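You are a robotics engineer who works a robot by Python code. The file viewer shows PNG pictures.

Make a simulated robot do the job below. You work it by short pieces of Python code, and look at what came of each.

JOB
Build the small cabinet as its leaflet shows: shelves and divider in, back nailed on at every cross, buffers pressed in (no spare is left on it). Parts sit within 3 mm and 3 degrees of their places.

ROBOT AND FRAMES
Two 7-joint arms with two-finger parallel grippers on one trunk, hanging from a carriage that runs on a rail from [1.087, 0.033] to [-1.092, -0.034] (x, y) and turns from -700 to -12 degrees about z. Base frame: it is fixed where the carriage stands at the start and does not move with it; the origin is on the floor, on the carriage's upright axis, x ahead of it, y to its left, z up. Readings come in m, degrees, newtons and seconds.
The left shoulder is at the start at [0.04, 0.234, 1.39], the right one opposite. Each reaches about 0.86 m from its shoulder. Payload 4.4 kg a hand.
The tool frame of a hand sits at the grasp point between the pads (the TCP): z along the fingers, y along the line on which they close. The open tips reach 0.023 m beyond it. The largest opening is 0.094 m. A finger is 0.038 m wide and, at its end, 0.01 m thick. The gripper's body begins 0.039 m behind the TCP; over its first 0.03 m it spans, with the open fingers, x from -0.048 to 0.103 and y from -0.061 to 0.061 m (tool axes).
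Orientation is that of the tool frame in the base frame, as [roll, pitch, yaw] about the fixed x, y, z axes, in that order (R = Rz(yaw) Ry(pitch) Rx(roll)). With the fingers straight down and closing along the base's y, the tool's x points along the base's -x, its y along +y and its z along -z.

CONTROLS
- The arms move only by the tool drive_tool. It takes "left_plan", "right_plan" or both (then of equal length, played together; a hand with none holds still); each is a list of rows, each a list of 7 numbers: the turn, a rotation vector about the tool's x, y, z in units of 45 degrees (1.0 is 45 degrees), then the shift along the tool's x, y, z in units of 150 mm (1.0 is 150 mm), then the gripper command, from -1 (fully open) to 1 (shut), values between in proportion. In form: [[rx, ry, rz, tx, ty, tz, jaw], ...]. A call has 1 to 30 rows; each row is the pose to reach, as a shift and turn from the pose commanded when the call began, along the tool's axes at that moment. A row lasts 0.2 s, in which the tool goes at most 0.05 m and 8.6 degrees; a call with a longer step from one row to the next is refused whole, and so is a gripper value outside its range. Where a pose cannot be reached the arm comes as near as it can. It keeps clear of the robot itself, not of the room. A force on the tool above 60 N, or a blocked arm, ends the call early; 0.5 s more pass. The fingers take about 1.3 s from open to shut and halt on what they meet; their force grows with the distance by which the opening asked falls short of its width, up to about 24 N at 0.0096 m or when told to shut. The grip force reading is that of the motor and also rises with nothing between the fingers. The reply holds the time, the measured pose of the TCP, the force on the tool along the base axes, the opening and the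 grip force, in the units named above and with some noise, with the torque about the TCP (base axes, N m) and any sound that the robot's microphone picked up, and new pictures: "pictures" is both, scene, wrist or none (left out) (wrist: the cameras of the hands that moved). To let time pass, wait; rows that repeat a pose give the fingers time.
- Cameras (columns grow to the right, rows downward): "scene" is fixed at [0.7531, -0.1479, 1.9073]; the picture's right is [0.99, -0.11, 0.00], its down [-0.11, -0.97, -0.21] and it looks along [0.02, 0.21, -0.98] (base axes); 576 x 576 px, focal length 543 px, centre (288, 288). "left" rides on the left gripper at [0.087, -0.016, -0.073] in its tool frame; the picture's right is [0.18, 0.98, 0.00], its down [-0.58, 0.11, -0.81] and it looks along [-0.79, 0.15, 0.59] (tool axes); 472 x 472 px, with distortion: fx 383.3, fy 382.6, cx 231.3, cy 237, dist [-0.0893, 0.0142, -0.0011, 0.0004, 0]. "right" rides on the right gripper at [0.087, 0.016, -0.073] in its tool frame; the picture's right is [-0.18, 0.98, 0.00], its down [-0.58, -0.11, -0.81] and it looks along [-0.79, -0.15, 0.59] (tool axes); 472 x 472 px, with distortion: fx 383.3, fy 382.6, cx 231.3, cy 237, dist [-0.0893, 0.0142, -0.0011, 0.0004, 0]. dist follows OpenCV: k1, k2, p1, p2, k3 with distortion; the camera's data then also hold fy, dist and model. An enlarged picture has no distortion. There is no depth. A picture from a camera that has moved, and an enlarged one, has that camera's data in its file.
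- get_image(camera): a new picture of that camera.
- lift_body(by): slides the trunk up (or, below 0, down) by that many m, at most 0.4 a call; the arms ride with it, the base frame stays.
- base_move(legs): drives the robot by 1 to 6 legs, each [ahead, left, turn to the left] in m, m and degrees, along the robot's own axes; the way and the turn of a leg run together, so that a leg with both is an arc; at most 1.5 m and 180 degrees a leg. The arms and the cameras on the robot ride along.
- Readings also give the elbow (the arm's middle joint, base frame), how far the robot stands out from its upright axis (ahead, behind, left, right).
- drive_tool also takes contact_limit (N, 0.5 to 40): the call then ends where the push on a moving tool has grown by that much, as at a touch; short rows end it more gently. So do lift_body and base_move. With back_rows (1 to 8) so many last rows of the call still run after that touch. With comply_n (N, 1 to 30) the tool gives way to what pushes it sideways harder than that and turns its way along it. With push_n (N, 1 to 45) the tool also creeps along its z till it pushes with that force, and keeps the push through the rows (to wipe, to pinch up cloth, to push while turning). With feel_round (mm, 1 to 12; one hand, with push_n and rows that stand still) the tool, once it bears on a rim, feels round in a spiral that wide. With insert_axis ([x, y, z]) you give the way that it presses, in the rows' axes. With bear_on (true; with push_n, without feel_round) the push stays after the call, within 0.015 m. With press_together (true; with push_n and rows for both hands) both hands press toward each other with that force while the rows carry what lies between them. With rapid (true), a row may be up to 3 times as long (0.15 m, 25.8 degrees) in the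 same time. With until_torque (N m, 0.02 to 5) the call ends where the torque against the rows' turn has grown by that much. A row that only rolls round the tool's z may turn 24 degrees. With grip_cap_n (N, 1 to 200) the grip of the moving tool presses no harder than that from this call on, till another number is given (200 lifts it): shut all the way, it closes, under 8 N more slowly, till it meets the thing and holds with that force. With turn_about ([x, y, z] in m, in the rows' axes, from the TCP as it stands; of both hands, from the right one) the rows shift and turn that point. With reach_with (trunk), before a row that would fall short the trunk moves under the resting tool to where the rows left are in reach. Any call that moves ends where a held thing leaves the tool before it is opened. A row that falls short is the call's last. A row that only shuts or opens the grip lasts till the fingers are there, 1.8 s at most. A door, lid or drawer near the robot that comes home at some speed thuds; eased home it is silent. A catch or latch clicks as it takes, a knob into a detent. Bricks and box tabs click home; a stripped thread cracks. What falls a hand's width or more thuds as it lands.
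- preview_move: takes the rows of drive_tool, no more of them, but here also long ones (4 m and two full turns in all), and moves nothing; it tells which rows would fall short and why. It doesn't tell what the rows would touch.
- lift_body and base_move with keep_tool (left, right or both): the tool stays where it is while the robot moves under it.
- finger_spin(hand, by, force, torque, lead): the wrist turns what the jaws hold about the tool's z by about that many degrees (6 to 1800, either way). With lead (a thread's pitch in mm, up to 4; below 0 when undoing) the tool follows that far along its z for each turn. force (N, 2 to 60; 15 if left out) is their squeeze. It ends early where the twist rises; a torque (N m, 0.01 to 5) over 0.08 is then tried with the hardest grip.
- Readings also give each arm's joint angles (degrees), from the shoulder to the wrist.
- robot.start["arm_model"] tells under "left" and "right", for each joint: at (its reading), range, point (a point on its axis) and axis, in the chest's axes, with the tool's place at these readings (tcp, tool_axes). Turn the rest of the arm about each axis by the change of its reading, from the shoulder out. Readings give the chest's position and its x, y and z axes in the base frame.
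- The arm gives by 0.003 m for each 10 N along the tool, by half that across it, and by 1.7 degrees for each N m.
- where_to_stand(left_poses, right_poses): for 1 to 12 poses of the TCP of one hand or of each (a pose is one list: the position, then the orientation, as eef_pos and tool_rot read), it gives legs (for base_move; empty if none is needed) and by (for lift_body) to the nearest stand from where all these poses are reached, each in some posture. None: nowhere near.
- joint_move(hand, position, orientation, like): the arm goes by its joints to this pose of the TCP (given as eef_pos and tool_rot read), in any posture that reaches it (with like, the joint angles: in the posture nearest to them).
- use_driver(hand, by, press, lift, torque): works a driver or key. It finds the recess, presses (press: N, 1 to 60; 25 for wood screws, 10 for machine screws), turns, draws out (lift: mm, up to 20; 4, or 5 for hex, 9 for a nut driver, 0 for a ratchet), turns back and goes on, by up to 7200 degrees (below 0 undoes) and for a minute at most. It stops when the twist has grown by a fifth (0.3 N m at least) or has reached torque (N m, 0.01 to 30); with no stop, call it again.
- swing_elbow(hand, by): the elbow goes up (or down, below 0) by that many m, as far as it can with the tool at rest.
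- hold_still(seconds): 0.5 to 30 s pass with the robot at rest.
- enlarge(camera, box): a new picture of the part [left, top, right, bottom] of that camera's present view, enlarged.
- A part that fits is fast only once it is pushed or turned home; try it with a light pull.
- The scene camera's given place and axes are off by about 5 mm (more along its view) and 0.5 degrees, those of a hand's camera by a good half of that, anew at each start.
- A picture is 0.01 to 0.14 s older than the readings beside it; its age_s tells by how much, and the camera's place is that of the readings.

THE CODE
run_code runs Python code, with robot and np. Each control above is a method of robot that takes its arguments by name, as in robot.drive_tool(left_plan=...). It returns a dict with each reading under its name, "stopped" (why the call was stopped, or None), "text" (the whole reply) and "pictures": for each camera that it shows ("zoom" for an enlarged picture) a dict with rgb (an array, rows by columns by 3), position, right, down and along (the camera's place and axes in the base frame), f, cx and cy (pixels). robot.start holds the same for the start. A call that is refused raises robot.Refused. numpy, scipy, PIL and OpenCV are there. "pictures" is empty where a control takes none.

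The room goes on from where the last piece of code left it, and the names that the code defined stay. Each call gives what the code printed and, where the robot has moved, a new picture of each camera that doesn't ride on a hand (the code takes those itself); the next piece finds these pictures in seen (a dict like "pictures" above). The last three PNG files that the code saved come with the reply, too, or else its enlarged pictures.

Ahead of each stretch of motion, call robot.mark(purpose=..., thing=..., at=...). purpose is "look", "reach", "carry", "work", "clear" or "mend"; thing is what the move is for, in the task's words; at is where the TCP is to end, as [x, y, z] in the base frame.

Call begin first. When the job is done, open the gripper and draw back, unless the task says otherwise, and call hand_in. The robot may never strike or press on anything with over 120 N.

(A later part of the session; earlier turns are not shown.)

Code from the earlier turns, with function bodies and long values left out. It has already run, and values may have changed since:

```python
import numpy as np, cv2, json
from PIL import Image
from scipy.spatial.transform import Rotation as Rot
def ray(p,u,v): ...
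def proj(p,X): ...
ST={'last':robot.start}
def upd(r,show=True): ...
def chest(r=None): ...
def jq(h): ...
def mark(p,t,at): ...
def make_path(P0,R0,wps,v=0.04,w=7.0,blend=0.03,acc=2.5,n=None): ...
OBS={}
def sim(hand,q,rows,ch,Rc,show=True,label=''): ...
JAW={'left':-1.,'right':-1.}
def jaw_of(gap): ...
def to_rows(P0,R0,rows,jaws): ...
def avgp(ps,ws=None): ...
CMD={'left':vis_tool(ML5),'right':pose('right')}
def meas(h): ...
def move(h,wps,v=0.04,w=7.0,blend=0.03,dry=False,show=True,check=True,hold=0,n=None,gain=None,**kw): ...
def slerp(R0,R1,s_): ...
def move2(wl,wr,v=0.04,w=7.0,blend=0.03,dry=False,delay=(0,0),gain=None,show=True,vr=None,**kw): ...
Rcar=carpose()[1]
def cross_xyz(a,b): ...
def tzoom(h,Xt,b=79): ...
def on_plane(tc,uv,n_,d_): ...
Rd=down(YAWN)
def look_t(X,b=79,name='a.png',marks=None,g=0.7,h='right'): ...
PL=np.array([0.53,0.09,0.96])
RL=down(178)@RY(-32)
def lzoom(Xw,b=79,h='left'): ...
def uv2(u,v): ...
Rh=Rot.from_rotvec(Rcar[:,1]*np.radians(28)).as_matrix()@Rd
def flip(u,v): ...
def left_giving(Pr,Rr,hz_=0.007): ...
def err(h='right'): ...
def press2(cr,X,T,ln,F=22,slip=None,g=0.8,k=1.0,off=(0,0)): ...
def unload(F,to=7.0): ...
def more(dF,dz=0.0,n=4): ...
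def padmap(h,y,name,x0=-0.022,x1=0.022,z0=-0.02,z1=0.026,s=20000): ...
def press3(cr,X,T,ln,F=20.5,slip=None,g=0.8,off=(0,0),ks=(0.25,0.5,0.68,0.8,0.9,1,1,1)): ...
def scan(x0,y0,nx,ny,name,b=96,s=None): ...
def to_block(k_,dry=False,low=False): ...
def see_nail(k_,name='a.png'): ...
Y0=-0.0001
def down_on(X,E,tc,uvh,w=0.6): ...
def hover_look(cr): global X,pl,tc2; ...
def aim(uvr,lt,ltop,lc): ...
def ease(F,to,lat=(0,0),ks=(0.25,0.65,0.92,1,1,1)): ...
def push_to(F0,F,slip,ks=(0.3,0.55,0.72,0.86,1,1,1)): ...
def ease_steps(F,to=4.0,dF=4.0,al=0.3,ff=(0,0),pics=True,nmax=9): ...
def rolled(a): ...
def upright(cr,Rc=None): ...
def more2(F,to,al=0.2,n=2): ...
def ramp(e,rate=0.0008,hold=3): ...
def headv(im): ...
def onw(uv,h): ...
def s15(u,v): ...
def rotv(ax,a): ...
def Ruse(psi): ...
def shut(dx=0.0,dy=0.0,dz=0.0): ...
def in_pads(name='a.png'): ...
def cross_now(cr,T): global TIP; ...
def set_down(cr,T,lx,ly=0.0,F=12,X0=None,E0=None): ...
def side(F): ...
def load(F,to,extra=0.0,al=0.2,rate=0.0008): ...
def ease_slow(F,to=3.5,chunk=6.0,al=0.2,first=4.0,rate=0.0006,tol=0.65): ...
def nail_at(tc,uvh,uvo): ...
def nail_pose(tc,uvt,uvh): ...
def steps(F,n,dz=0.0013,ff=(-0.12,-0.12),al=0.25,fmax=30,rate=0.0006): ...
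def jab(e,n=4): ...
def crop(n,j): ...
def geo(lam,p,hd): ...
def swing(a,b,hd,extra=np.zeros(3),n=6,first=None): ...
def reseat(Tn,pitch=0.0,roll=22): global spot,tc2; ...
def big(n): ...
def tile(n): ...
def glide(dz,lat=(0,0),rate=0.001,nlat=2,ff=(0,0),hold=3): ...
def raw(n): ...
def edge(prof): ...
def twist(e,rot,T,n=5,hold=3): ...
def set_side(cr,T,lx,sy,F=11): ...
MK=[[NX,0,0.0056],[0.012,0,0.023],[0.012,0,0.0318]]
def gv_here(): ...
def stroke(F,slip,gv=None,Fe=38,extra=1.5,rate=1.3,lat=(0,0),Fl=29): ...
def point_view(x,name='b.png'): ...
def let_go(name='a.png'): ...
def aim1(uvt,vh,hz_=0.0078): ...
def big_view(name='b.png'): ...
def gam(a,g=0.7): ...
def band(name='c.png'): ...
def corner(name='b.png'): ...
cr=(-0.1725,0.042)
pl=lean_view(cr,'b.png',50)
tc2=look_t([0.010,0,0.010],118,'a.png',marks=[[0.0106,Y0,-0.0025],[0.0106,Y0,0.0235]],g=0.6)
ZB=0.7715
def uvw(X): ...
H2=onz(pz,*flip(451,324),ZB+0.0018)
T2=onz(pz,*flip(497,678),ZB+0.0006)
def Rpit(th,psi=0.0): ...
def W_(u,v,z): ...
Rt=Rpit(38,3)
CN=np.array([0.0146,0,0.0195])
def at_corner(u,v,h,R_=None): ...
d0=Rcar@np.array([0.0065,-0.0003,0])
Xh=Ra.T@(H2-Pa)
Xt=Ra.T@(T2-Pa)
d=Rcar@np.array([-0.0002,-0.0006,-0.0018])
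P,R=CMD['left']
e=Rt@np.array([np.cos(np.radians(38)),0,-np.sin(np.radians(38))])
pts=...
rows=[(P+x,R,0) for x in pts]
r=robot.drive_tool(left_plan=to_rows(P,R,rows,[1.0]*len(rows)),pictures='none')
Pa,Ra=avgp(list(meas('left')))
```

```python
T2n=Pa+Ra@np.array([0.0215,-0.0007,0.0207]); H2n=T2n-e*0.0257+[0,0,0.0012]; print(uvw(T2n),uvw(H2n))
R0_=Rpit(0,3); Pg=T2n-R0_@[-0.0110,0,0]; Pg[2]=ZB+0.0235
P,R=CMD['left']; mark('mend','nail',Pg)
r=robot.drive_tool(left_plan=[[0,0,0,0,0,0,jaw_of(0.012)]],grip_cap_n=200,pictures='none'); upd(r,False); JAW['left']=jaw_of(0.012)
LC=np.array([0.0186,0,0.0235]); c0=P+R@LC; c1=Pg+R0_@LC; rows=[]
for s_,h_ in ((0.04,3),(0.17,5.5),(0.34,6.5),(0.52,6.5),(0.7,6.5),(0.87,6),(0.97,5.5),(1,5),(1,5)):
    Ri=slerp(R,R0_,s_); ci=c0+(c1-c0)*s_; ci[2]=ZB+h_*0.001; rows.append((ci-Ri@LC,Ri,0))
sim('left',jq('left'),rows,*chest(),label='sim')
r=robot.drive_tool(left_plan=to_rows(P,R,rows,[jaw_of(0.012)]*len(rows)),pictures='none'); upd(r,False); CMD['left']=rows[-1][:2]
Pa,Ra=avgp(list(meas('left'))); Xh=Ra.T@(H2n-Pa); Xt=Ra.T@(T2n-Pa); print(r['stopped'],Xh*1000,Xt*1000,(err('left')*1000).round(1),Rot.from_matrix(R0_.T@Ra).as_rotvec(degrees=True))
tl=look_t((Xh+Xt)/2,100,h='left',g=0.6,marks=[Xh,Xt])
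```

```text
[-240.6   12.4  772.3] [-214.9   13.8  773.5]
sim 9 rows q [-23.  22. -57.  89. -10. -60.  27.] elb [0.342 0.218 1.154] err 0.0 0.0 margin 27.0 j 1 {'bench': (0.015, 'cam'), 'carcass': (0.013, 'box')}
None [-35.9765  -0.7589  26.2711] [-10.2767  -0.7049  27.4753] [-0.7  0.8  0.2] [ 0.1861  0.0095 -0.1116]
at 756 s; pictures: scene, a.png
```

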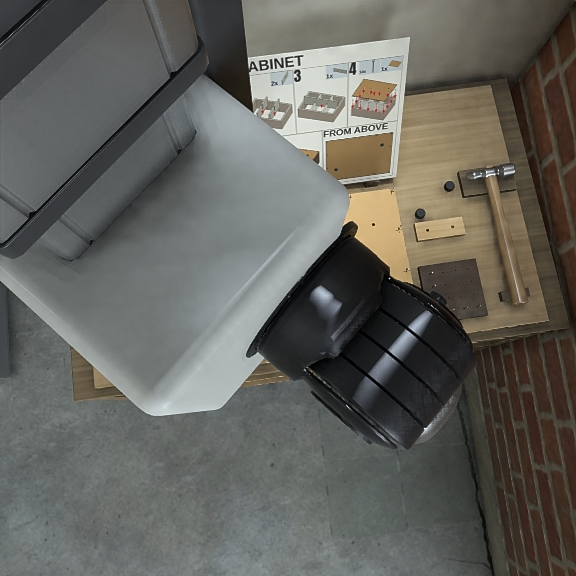

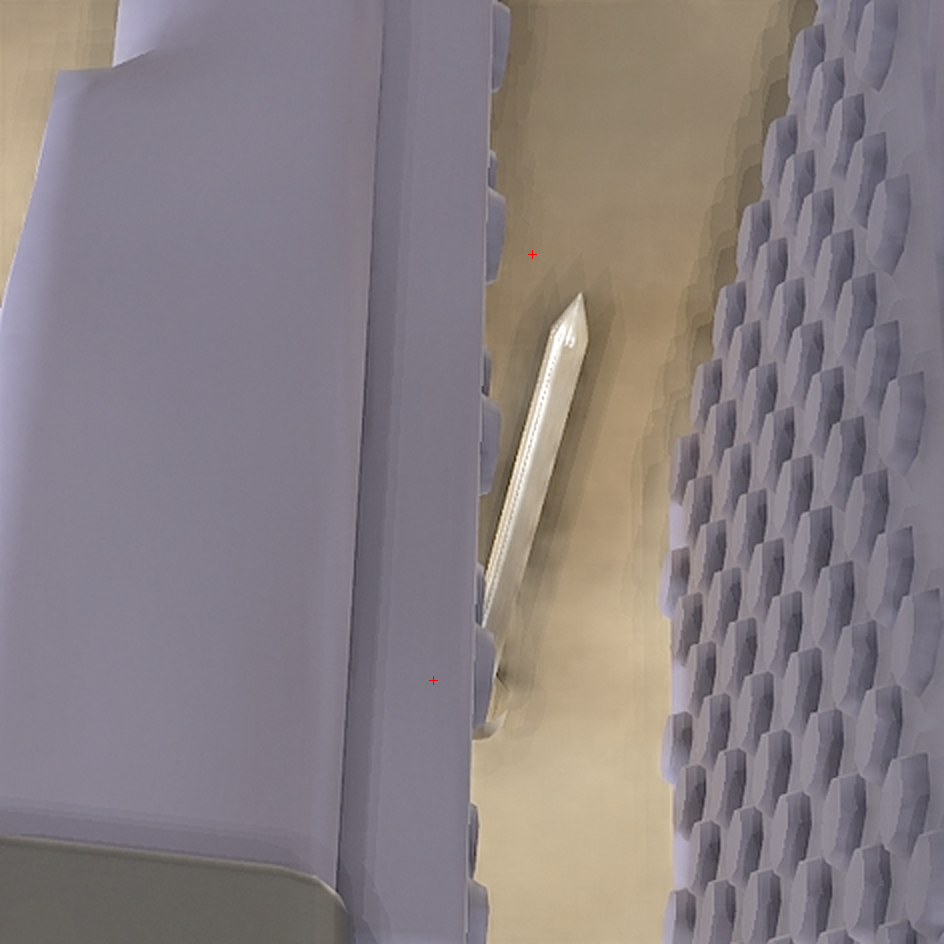

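```python
Xt2=on_plane(tl,uv2(582,291),np.array([0,0,1.]),0.0273); Xh2=on_plane(tl,uv2(482,712),np.array([0,0,1.]),0.0262); print(Xt2*1000,Xh2*1000)
P,R=CMD['left']; d=np.array([Xt2[0]+0.0110-0.0004,Xt2[1]+0.0004,0.0057]); print(d*1000)
rows=[[0,0,0,*(d*k_/0.15),jaw_of(0.009)] for k_ in ([0.8,0.8,0.3],[1,1,0.6],[1,1,0.8],[1,1,1],[1,1,1],[1,1,1])]
r=robot.drive_tool(left_plan=rows,pictures='none'); upd(r,False); CMD['left']=(P+R@d,R); JAW['left']=jaw_of(0.009)
print(r['left_mean force'],r['left_wrist_torque'],r['left_eef_pos'])
tl=look_t([-0.02,0,0.0225],100,h='left',g=0.6,marks=[[-0.011,0,0.0228],[-0.0186,0,0.0228]],name='b.png')
if r['left_mean force'][2]>1.5:
    r=robot.drive_tool(left_plan=[[0,0,0,0,0,0,1]]*2,grip_cap_n=14,pictures='none'); upd(r,False); JAW['left']=1.0
    print(r['left_finger_gap'],r['left_grasp_force'],r['left_contact_force'])
    tl=look_t([-0.02,0,0.0225],100,h='left',g=0.6,marks=[[-0.011,0,0.0228],[-0.0186,0,0.0228]])
```

```text
[-11.7265   1.6008  27.3   ] [-37.753    1.7861  26.2   ]
[-1.1265  2.0008  5.7   ]
[-0.32, 1.67, 4.48] [0.02, 0.02, -0.08] [0.5856, 0.1186, 0.7948]
0.0004 24.1 [-2.0, 0.2, 6.0]
at 759 s; pictures: scene, b.png, a.png
```

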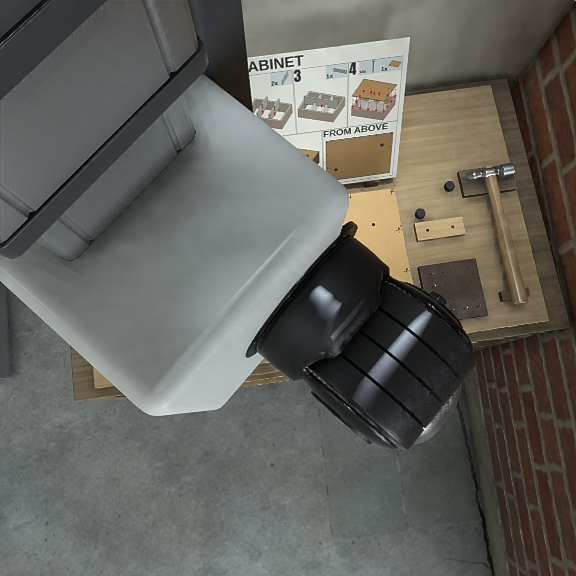

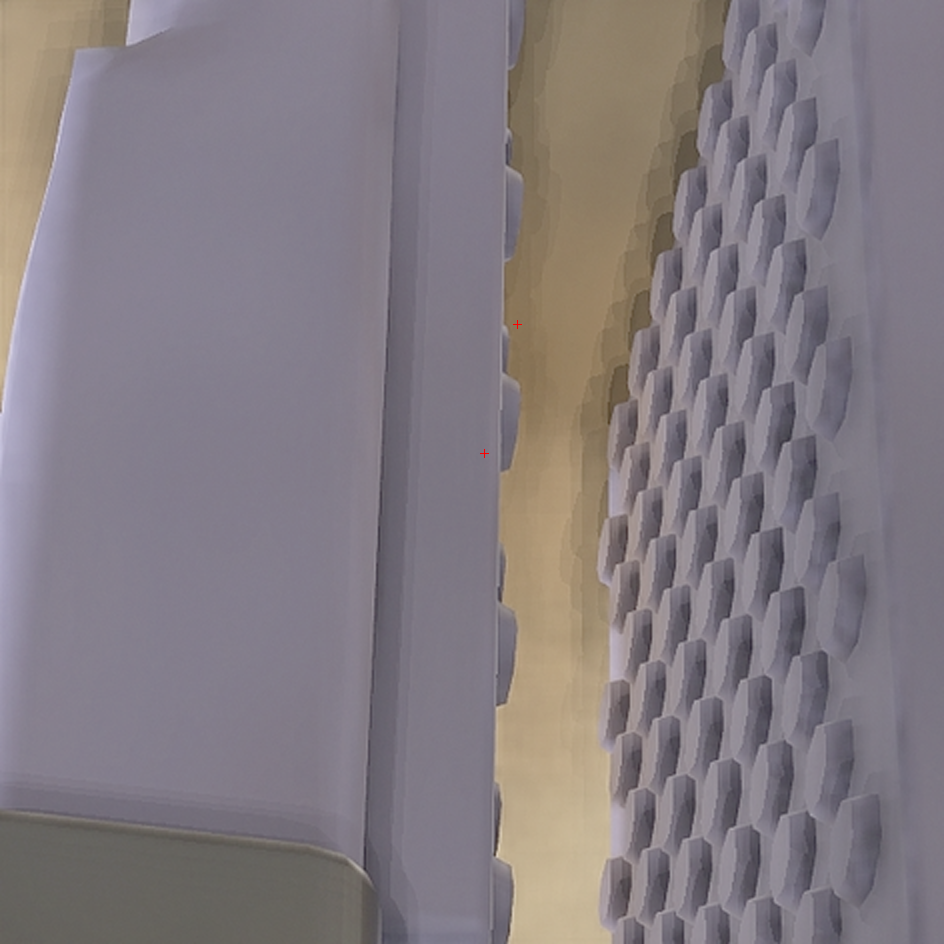

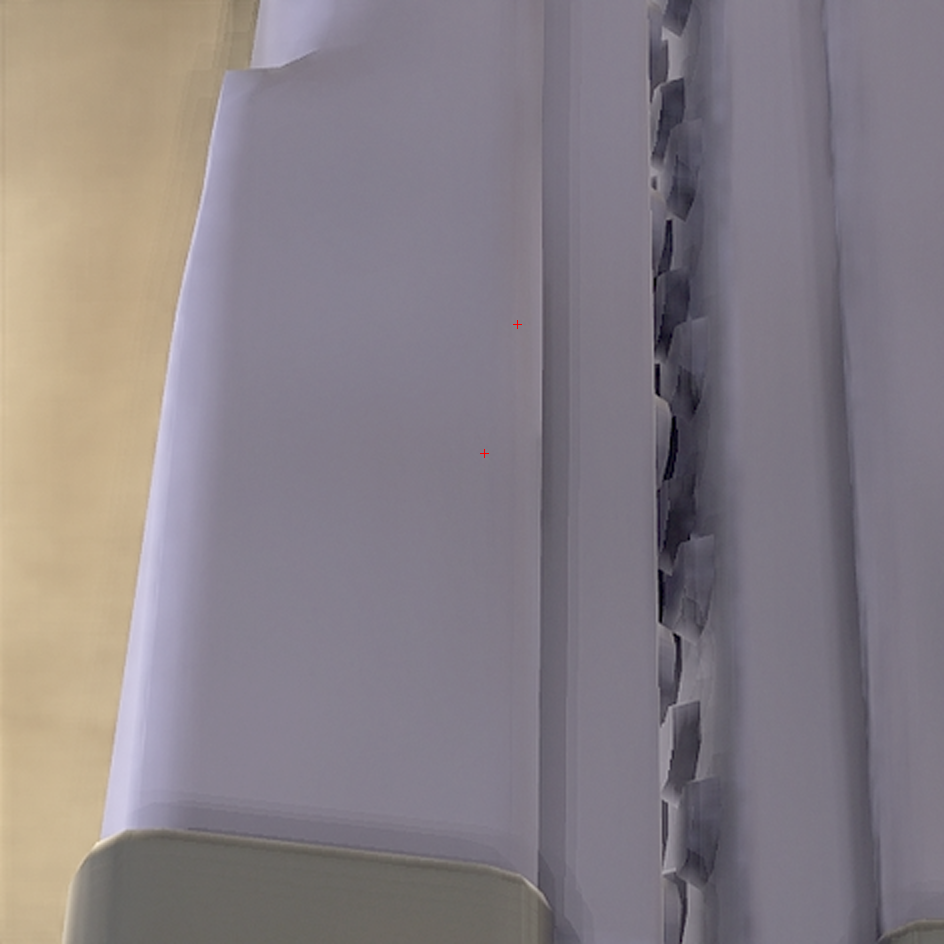

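```python
P,R=CMD['left']; Pup=P+Rcar@[-0.02,0.018,0.055]
mark('mend','nail',Pup)
r=move('left',[(P+[0,0,0.008],R),(Pup,R)],v=0.025,blend=0.006,pictures='none',gain=0,show=False,check=False)
print(r['left_finger_gap'],r['left_grasp_force'],r['left_contact_force'])
pL=robot.get_image(camera='left')['pictures']['left']
p_=lzoom((T2n+H2n)/2,150); im=cv2.resize(p_['rgb'],None,fx=2,fy=2,interpolation=cv2.INTER_CUBIC)
for u,v in proj(p_,[T2n,H2n]): cv2.drawMarker(im,(int(2*u),int(2*v)),(255,0,0),cv2.MARKER_CROSS,9,1)
Image.fromarray(im).save('a.png')
HL=np.array([-0.037,-0.0003,0.0222])
for Ph in ([0.74,0.14,1.01],[0.78,0.14,1.01],[0.82,0.15,1.02],[0.935,0.16,1.03]):
    Ph=np.array(Ph); Pl_,Rl_=left_giving(Ph,Rh); print(Ph,Pl_)
    sim('left',jq('left'),make_path(*CMD['left'],[(np.array([0.55,0.14,0.97]),slerp(R,Rl_,0.4)),(Pl_,Rl_)]),*chest())
    sim('right',jq('right'),make_path(*CMD['right'],[(Ph-Rh[:,2]*0.05,Rh),(Ph,Rh)]),*chest())
```

```text
0.0004 24.5 [0.5, 0.0, -0.1]
[0.74 0.14 1.01] [0.7001 0.1275 0.9816]
 12 rows q [-42.  21. -40. 112. -60.  -9.  49.] elb [0.269 0.158 1.208] err 0.0 0.0 margin 20.0 j 4 {'carcass': (0.048, 'box')}
 8 rows q [  9.  21. -70. 115.  41. -86.  25.] elb [ 0.952 -0.155  1.136] err 0.0 0.0 margin 24.0 j 4 {}
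[0.78 0.14 1.01] [0.7401 0.1275 0.9816]
 12 rows q [-34.  21. -46. 111. -52. -15.  44.] elb [0.299 0.177 1.181] err 0.0 0.0 margin 20.0 j 4 {'carcass': (0.033, 'cam')}
 9 rows q [ 12.  24. -68. 115.  46. -86.  22.] elb [ 0.978 -0.161  1.147] err 0.0 0.0 margin 24.0 j 4 {'carcass': (0.049, 'body')}
[0.82 0.15 1.02] [0.7801 0.1375 0.9916]
 12 rows q [-27.  20. -50. 111. -43. -21.  39.] elb [0.331 0.2   1.16 ] err 0.0 0.0 margin 20.0 j 4 {'carcass': (0.035, 'cam')}
 9 rows q [ 15.  27. -65. 115.  51. -86.  20.] elb [ 1.002 -0.157  1.157] err 0.0 0.0 margin 25.0 j 4 {'carcass': (0.049, 'body')}
[0.935 0.16  1.03 ] [0.8951 0.1475 1.0016]
 15 rows q [-12.  11. -55. 104. -30. -29.  30.] elb [0.436 0.215 1.121] err 0.0 0.0 margin 19.0 j 4 {'carcass': (0.045, 'cam')}
 12 rows q [ 23.  33. -60. 108.  64. -86.   9.] elb [ 1.058 -0.16   1.194] err 0.0 0.0 margin 26.0 j 6 {'carcass': (0.048, 'body')}
at 760 s; pictures: scene, a.png
```

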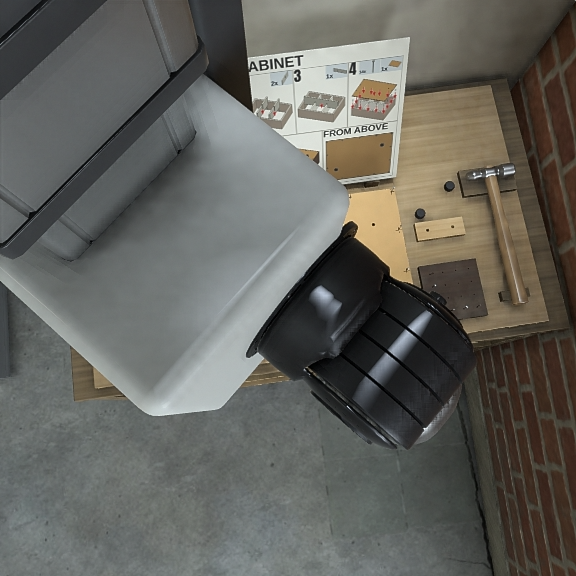

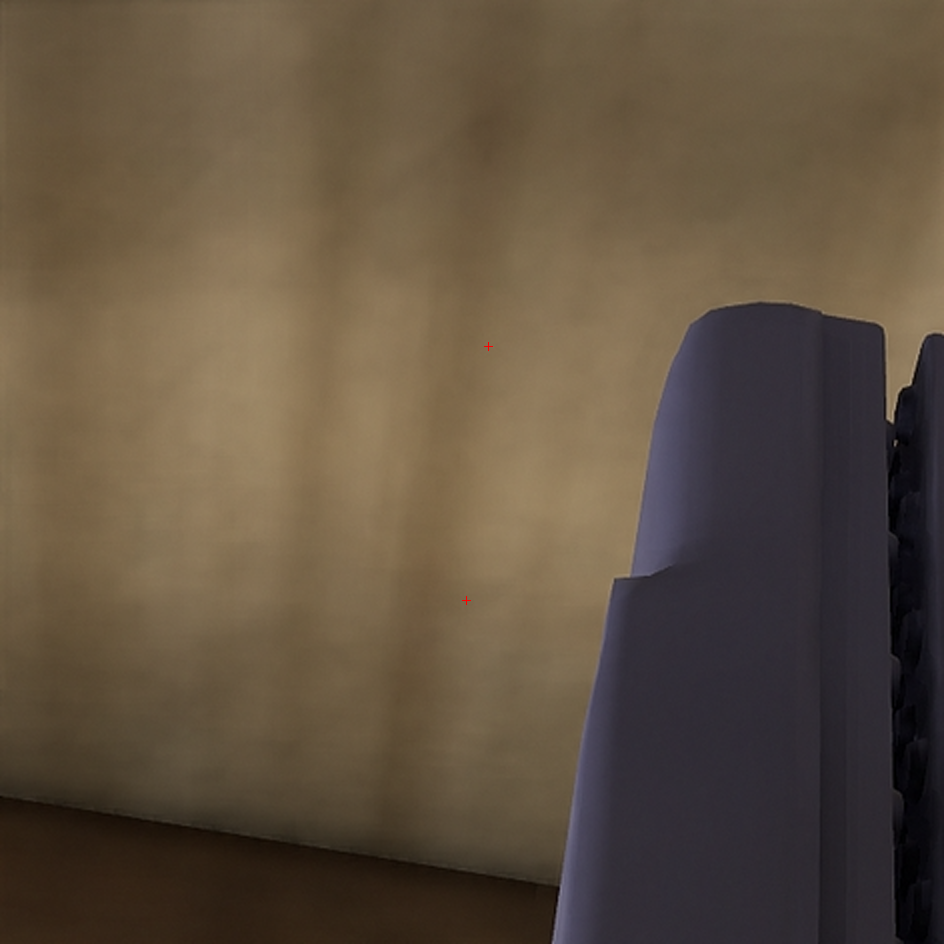

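```python
OBS['nails']=(np.array([0.8377,0.1108,0.88]),Rcar,np.array([0.175,0.125,0.032]))
Ph=np.array([0.78,0.15,1.025]); Pl_,Rl_=left_giving(Ph,Rh,0.008)
Pl,Rl=CMD['left']; Pr,Rr=CMD['right']
wl=[(np.array([0.565,0.14,0.96]),slerp(Rl,Rl_,0.3)),(Pl_-Rl_[:,2]*0.06+[0,0,-0.01],slerp(Rl,Rl_,0.85)),(Pl_,Rl_)]
wr=[(Pr+[0.012,0,0.05],Rr,jaw_of(0.008)),(Ph-Rh[:,2]*0.06,Rh,jaw_of(0.012)),(Ph-Rh[:,2]*0.026,Rh)]
mark('mend','nail',Ph)
move2(wl,wr,v=0.04,vr=0.02,blend=0.02,dry=True)
```

```text
sim left 15 rows q [-33.  23. -47. 114. -48. -18.  42.] elb [0.295 0.194 1.182] err 0.0 0.0 margin 19.0 j 4 {'carcass': (0.045, 'cam'), 'nails': (0.027, 'cam')}
sim right 15 rows q [ 14.  24. -65. 119.  49. -91.  25.] elb [ 0.986 -0.149  1.149] err 0.0 0.0 margin 21.0 j 6 {'carcass': (0.048, 'body'), 'nails': (0.022, 'body')}
arm to arm 0.053
every row is in reach
at 760 s; pictures: scene
```

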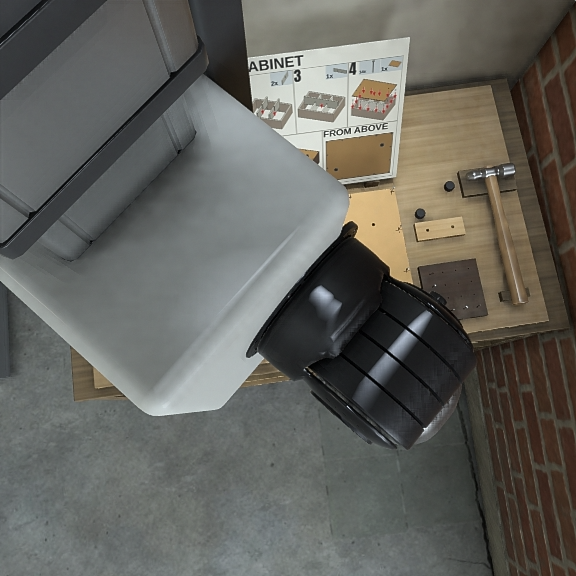

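```python
r=move2(wl,wr,v=0.04,vr=0.02,blend=0.02,pictures='none',show=False,gain=0)
Pl,Rl=avgp(list(meas('left'))); Pr,Rr=avgp(list(meas('right')))
Xh=Rr.T@(Pl+Rl@HL-Pr); Xe=Rr.T@(Pl+Rl@[-0.0186,0,0.0226]-Pr); print(r['stopped'],Xh*1000,Xe*1000,r['left_finger_gap'],(err()*1000).round(1),(err('left')*1000).round(1))
tr=look_t((Xh+Xe)/2,118,g=0.8,marks=[Xh,Xe])
tl=look_t(HL+[0.004,0,0],100,h='left',name='b.png',g=0.7,marks=[HL,Rl.T@(Pr+Rr@[0.0186,0.006,0.023]-Pl),Rl.T@(Pr+Rr@[0.0186,-0.006,0.023]-Pl)])
```

```text
None [13.0666 -0.844  33.0837] [12.7389 -1.249  51.4831] 0.0004 [-1.8 -0.8  1.3] [ 0.3 -0.1  1.7]
at 765 s; pictures: scene, a.png, b.png
```

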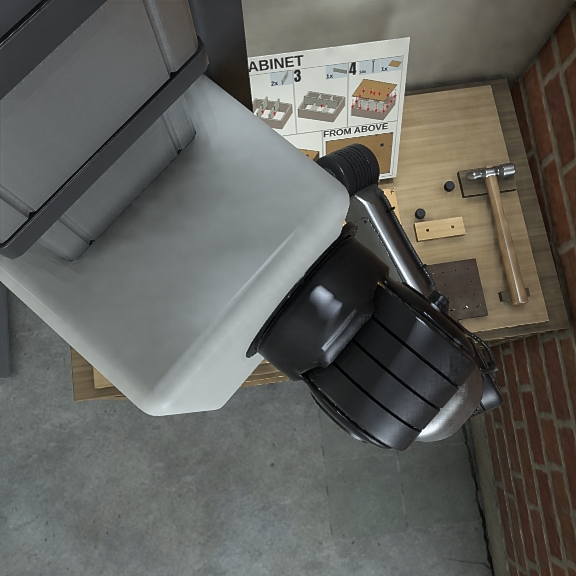

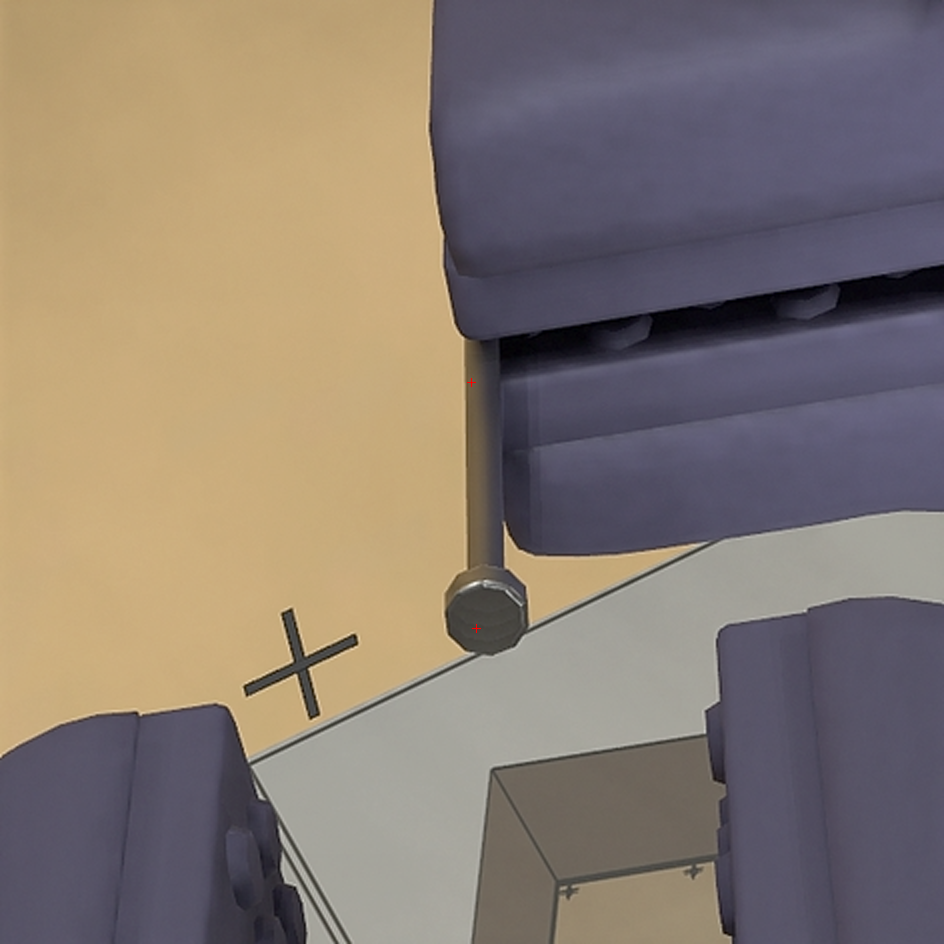

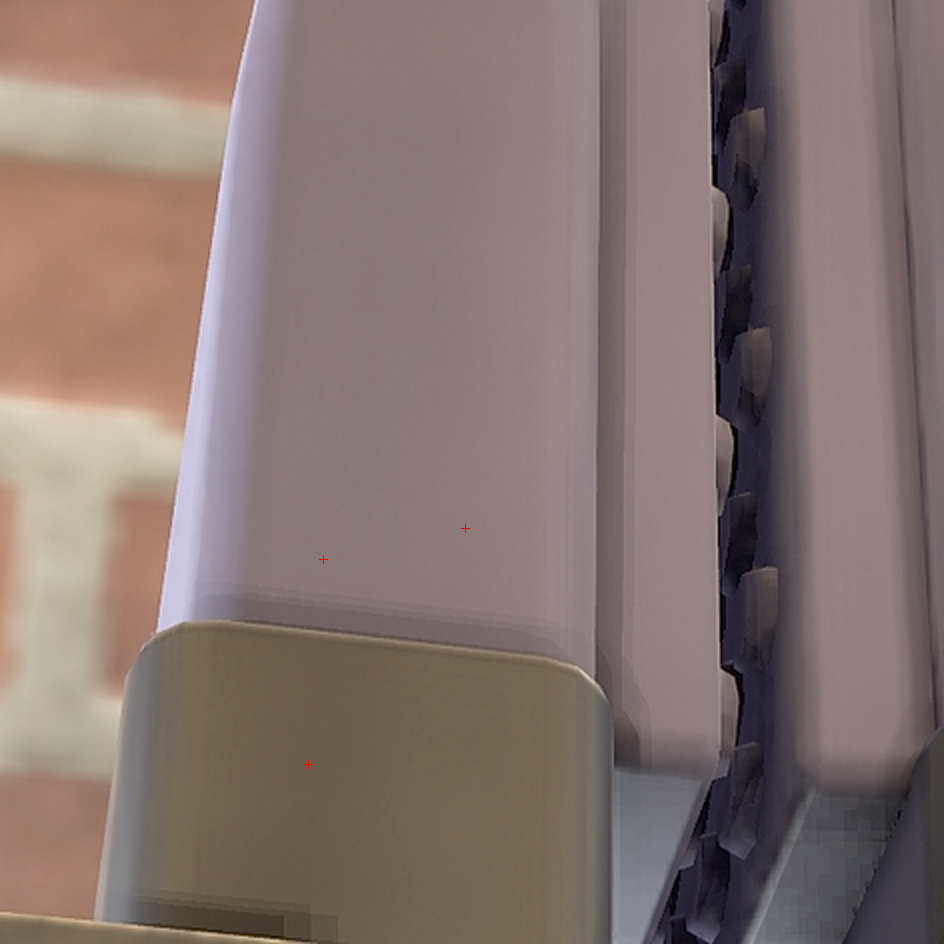

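```python
Xs=on_plane(tr,uv2(486,618),np.array([0,0,1.]),0.0320); Xe2=on_plane(tr,uv2(482,355),np.array([0,0,1.]),0.0515); print(Xs*1000,Xe2*1000)
o1,d1=ray(tr,*uv2(486,618)); W1=(Pr+Rr@o1,Rr@d1)
E=err(); d=Xs-[0.0118,Y0,0.0088]+E*[0.6,0.6,0.4]; print(d*1000)
P,R=CMD['right']; a=[np.r_[d[:2]*k1,d[2]*k2] for k1,k2 in((0.7,0.15),(1,0.5),(1,0.83),(1,0.97),(1,1))]
js=[jaw_of(0.012)]*3+[jaw_of(0.009)]*2
r=robot.drive_tool(right_plan=[[0,0,0,*(x/0.15),j] for x,j in zip(a,js)],pictures='none'); upd(r,False); CMD['right']=(P+R@d,R); JAW['right']=js[-1]
Pr2,Rr2=avgp(list(meas('right'))); Xh=Rr2.T@(Pr+Rr@Xs-Pr2); print(Xh*1000,r['right_contact_force'],(err()*1000).round(1))
tr2=look_t([0.012,0,0.018],100,g=0.7,marks=[Xh,[0.0118,Y0,0.0088],[0.0118,Y0,0.0283]])
```

```text
[14.2094 -0.2102 32.    ] [13.9359 -0.5147 51.5   ]
[ 1.3579 -0.5761 23.701 ]
[12.9153 -0.644   9.5273] [0.0, 1.1, -0.4] [-1.7  0.2  0. ]
at 766 s; pictures: scene, a.png
```

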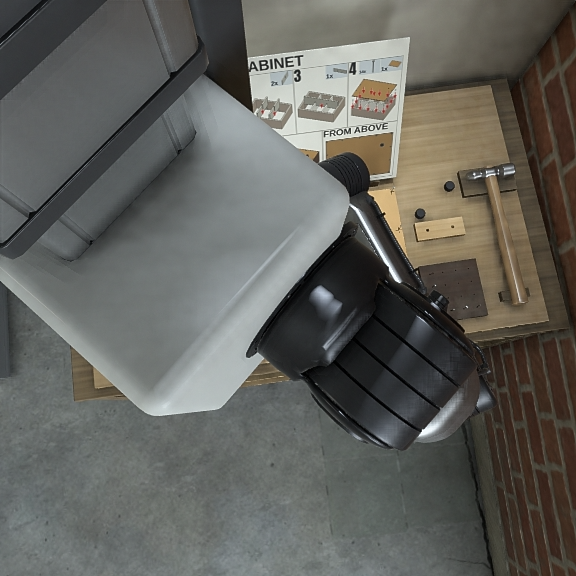

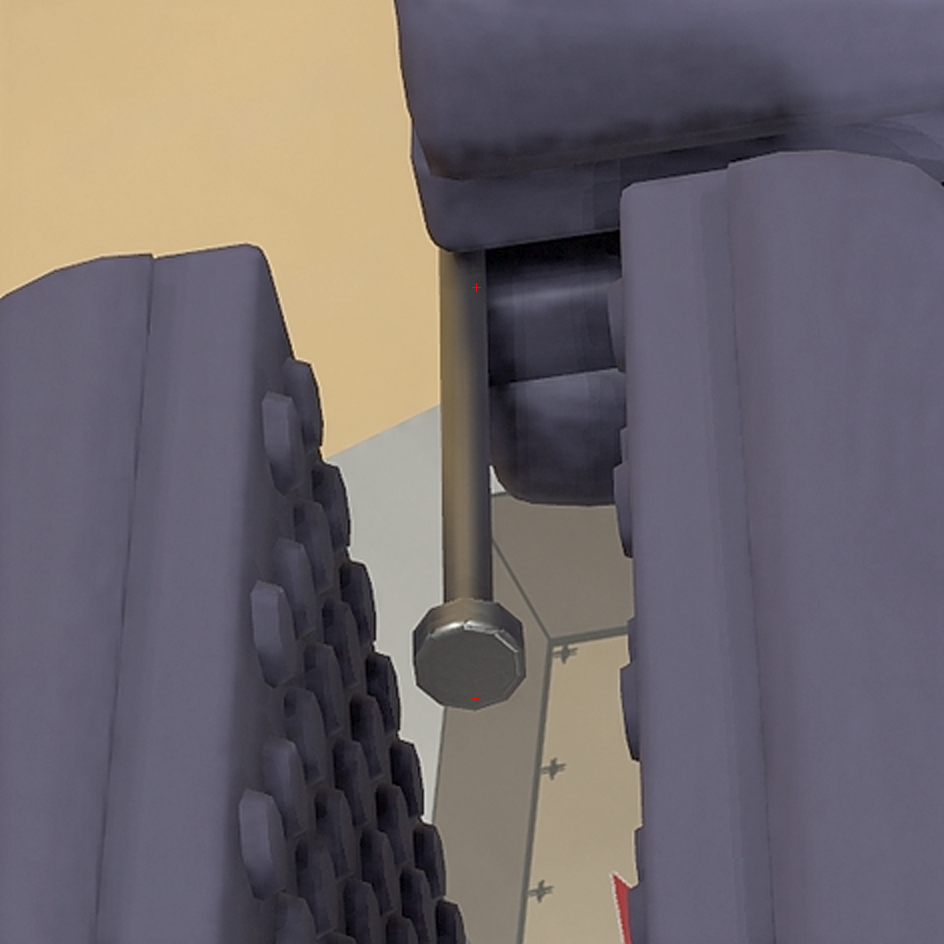

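```python
o2,d2=ray(tr2,*uv2(470,667)); W2=(Pr2+Rr2@o2,Rr2@d2)
A=np.zeros((3,3));b=np.zeros(3)
for o,d in (W1,W2): d=d/np.linalg.norm(d); M=np.eye(3)-np.outer(d,d); A+=M; b+=M@o
Hw=np.linalg.solve(A,b); print('tri',(Rr2.T@(Hw-Pr2)*1000).round(1),[ (on_plane(tr2,uv2(470,667),np.array([0,0,1.]),z)*1000).round(1) for z in (0.0085,0.0095,0.0105)])
P,R=CMD['right']; d=np.array([1.1,0,0.6])*0.001
r=robot.drive_tool(right_plan=[[0,0,0,*(d/0.15),JAW['right']]],pictures='none'); upd(r,False); CMD['right']=(P+R@d,R)
Pr3,Rr3=avgp(list(meas('right'))); print((Rr3.T@(Pr3-Pr2)*1000).round(1))
tr3=look_t([0.012,0,0.018],100,g=0.7,marks=[[0.0118,Y0,0.0088],[0.0118,Y0,0.0283]])
```

```text
tri [14.3 -0.1  7.5] [array([13.3,  0. ,  8.5]), array([12.4, -0.2,  9.5]), array([11.5, -0.3, 10.5])]
[ 0.8 -0.5  0.6]
at 767 s; pictures: scene, a.png
```

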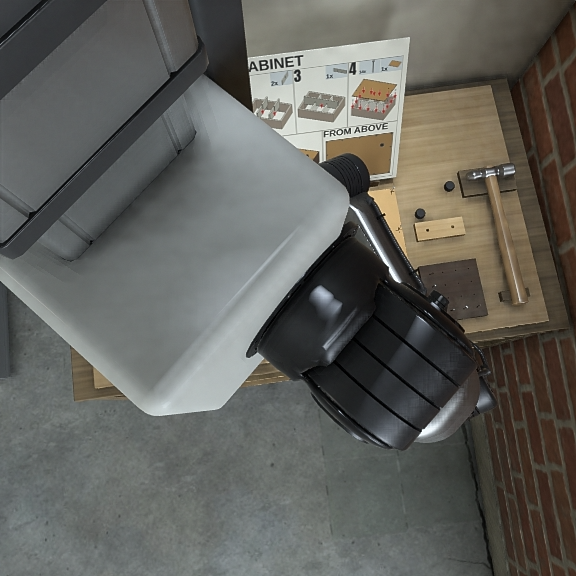

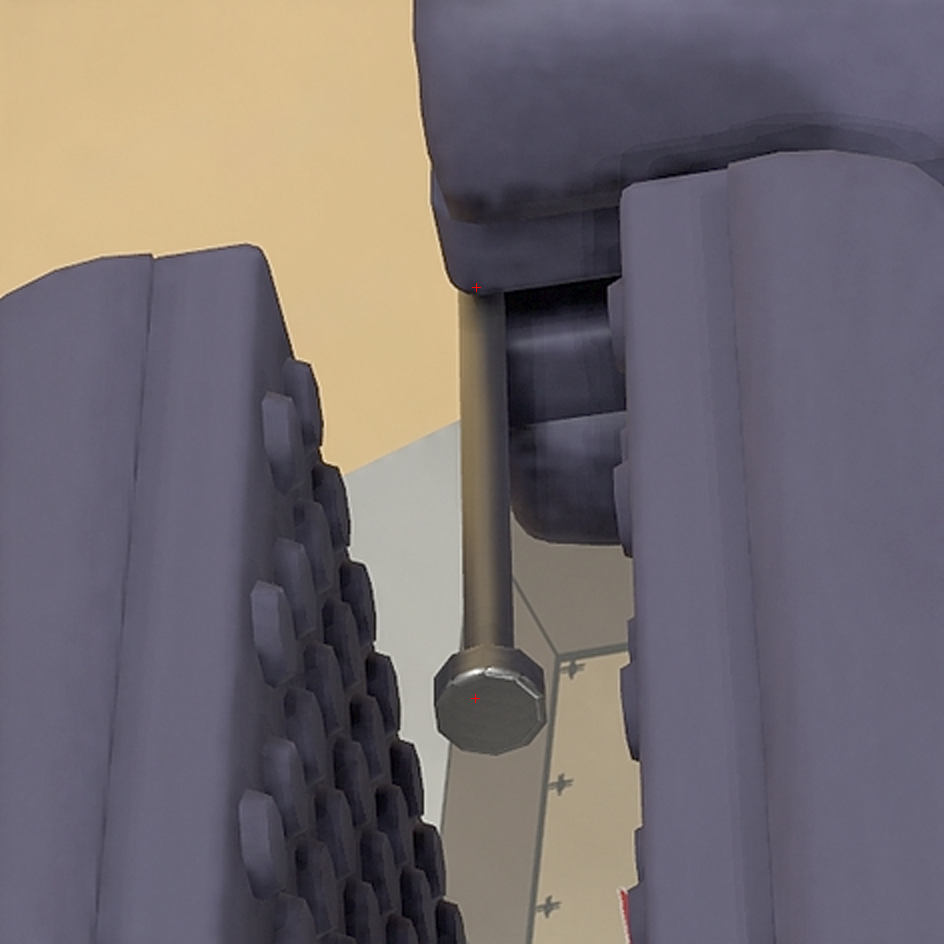

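```python
r=shut(); assert r['right_finger_gap']>0.0015
TIP=np.array([0.0119,0.0002,0.0342])
mark('carry','nail',cross_xyz(*cr)+[0,0,0.008]-Rd@TIP)
r=robot.drive_tool(left_plan=[[0,0,0,0,0,0,jaw_of(0.016)]],grip_cap_n=200,pictures='none'); upd(r,False); JAW['left']=jaw_of(0.016)
tr3=look_t([0.012,0,0.02],118,g=0.7,marks=MK)
Pl,Rl=CMD['left']; Pr,Rr=CMD['right']; Pe=cross_xyz(*cr)+[0,0,0.008]-Rd@TIP
wl=[(Pl-Rl[:,2]*0.04,Rl,jaw_of(0.04)),(PL+[0.06,0.02,0.03],slerp(Rl,RL,0.7),-1.0),(PL+[0,0.03,0],RL,-1.0)]
wr=[(Pr-Rr[:,2]*0.008+[0.008,0,0],Rr),(Pe+[0.03,0,0.06],Rd),(Pe+[0,0,0.02],Rd),(Pe,Rd)]
move2(wl,wr,v=0.04,vr=0.025,blend=0.012,delay=(0,1),dry=True)
```

```text
shut 0.002 24.0 [0.2, 0.4, -0.4]
sim left 12 rows q [-49.  41. -48. 119. -39. -33.  37.] elb [0.2   0.244 1.278] err 0.0 0.0 margin 17.0 j 1 {'nails': (0.033, 'cam')}
sim right 12 rows q [  8.   6. -88.  96.   8. -90.  39.] elb [ 0.872 -0.091  1.118] err 0.0 0.0 margin 16.0 j 6 {}
arm to arm 0.053
every row is in reach
at 769 s; pictures: scene, a.png
```

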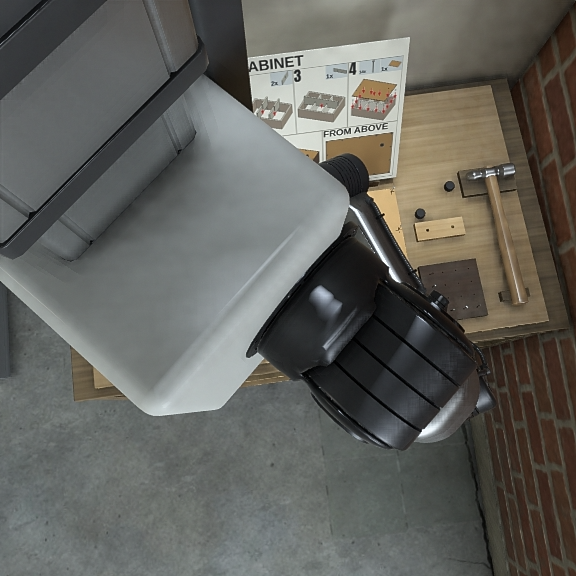

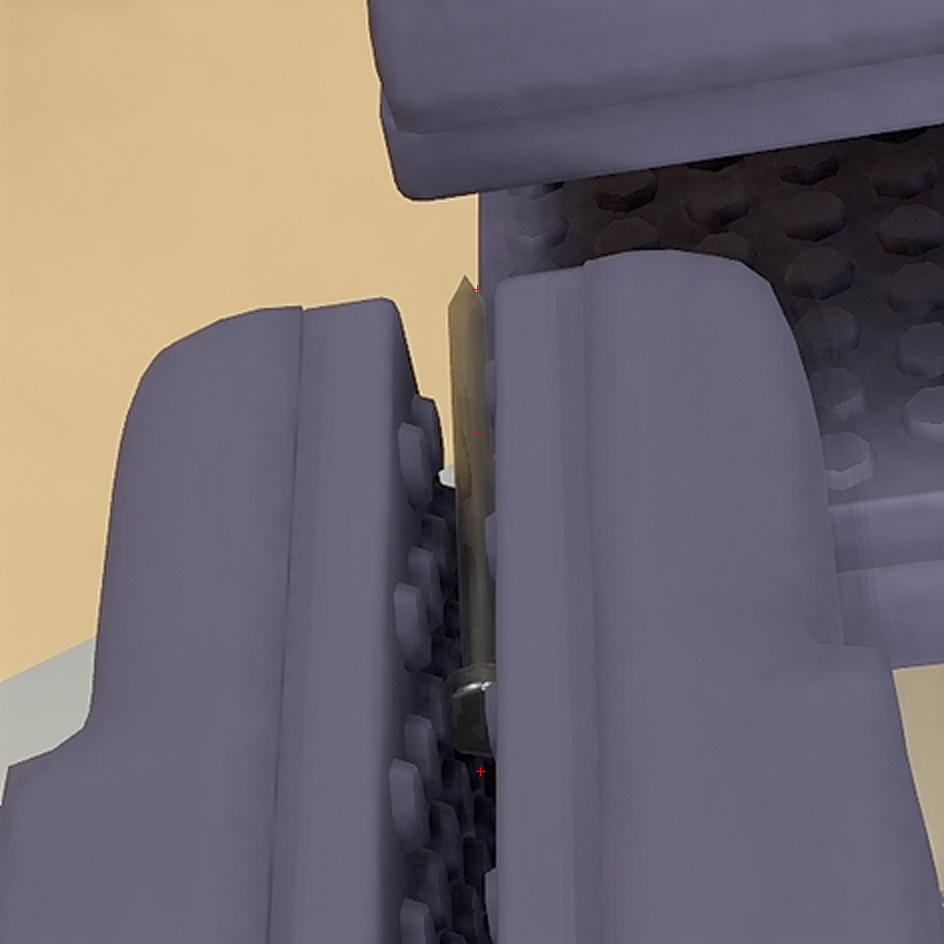

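```python
PL2=PL+[0,0.045,0]; wl[-1]=(PL2,RL,-1.0); wl[1]=(PL2+[0.06,0.005,0.03],slerp(Rl,RL,0.7),-1.0)
TIP=np.array([0.0112,-0.0005,0.0338]); Pe=cross_xyz(*cr)+[0,0,0.008]-Rd@TIP
wr=[(Pr-Rr[:,2]*0.008+[0.008,0,0],Rr),(Pe+[0.03,0,0.06],Rd),(Pe+[0,0,0.02],Rd),(Pe,Rd)]
r=move2(wl,wr,v=0.04,vr=0.025,blend=0.012,delay=(0,1),pictures='none',show=False,gain=0)
print('err',(err()*1000).round(1),r['right_finger_gap'],r['left_elbow']); hover_look(cr)
```

```text
err [ 0.8 -0.8  1.2] 0.002 [0.2031, 0.2649, 1.2766]
cross in tool [ 8.4  0.5 40.9] expected [11.2 -0.5 40.9] score 0.68
at 771 s; pictures: scene, b.png, a.png
```

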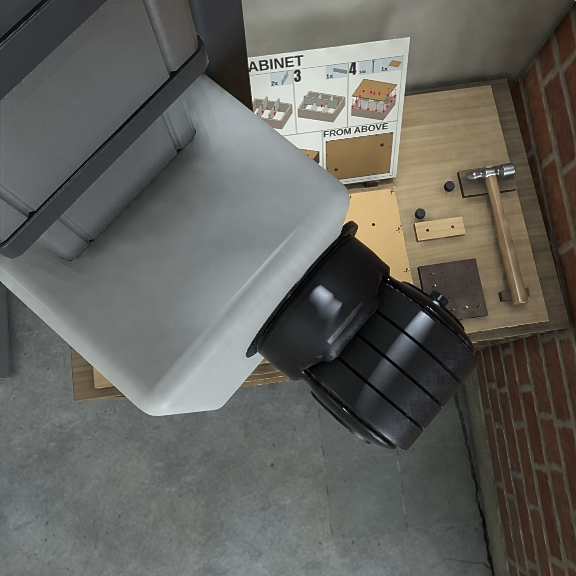

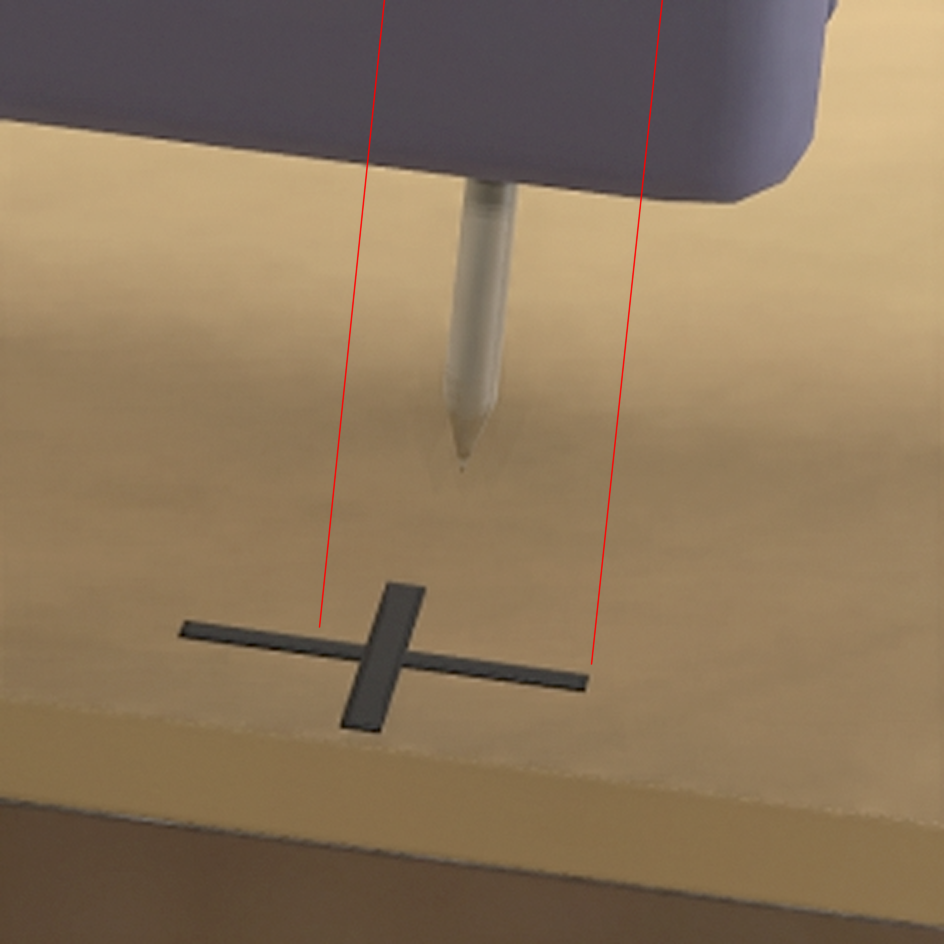

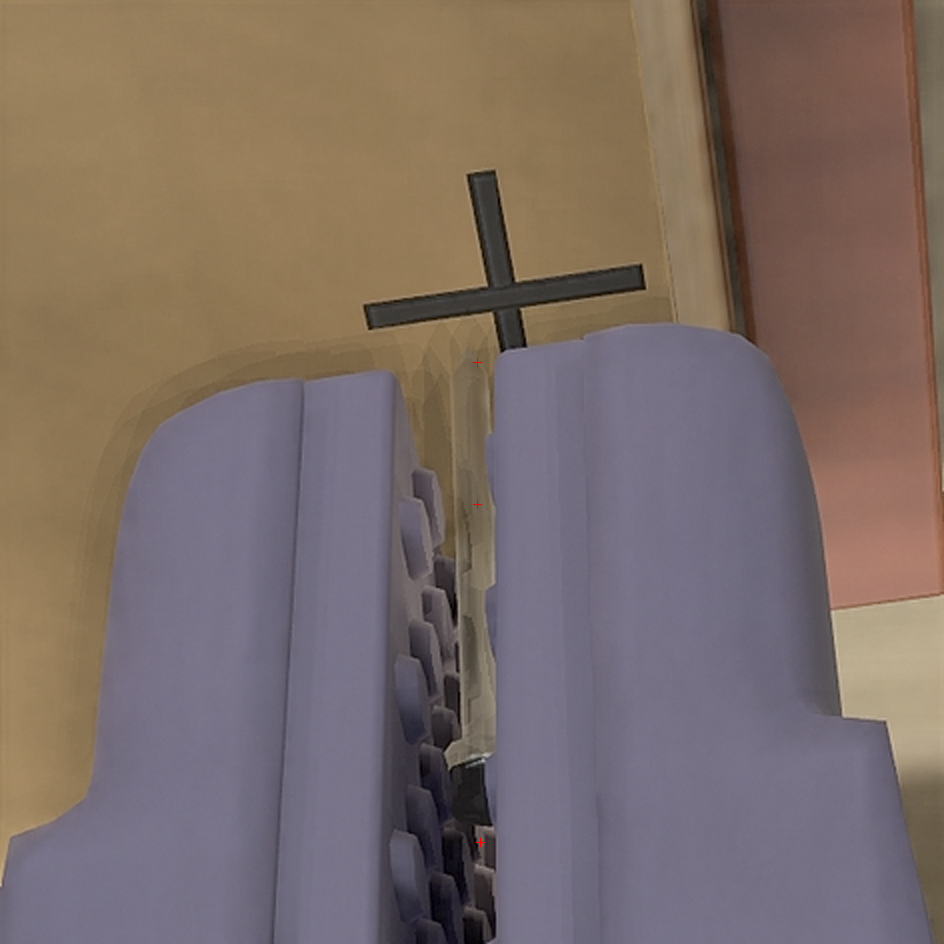

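```python
T_,lx=aim((471,346),(462,470),(492,182),(384,657))
T1,lx1=aim1((471,346),763,0.0085)
print([ (on_plane(tc2,uv2(471,346),np.array([0,0,1.]),z)*1000).round(1) for z in (0.033,0.034,0.035,0.036)])
# the nail's free length and its distance from the finger's side, from the left picture
n_=Rcar[:,0]; Xw=cross_xyz(*cr); A=[on_plane(pl,flip(*p),n_,Xw@n_+o) for p,o in (((492,182),-0.002),((462,470),0),((815,130),-0.002),((815,130),-0.007))]
print([(Rd.T@(a-A[1])*1000).round(1) for a in A])
```

```text
tip [10.06 -0.62 35.49] cross [ 8.4   0.45 40.92] lean 0.1
tip [10.69 -0.5  34.7 ] cross [ 8.4   0.45 40.92] lean -0.1
[array([11.9, -0.3, 33. ]), array([11.2, -0.4, 34. ]), array([10.5, -0.5, 35. ]), array([ 9.8, -0.7, 36. ])]
[array([ 0.1,  2. , -9.2]), array([0., 0., 0.]), array([  9.2,   2. , -12. ]), array([  9.3,   7. , -13.5])]
at 771 s; pictures: none, as the robot has not moved
```

```python
g_=ST['last']['left_finger_gap']; print(g_)
out=[]
for sg in (1,-1):
    tl=tzoom('left',np.array([0,sg*g_/2,0.004]),170)
    xs=np.arange(-22,22,0.05); zs=np.arange(-20,26,0.05); Xg,Zg=np.meshgrid(xs,zs)
    Pts=np.stack([Xg.ravel()*0.001,np.full(Xg.size,sg*g_/2),Zg.ravel()*0.001],1); uv=proj(tl,Pts)
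    im=cv2.remap(tl['rgb'],uv[:,0].reshape(Xg.shape).astype(np.float32),uv[:,1].reshape(Xg.shape).astype(np.float32),cv2.INTER_CUBIC)
    im=np.clip((im/255.)**0.6*255,0,255).astype(np.uint8)
    for x in (9,10,11,12,13):
        for z in (5.8,-1.3): cv2.drawMarker(im,(int((x+22)*20),int((z+20)*20)),(255,0,0),cv2.MARKER_CROSS,7,1)
    out.append(im)
Image.fromarray(np.hstack(out)).save('a.png')
```

```text
0.0938
at 771 s; pictures: a.png
```

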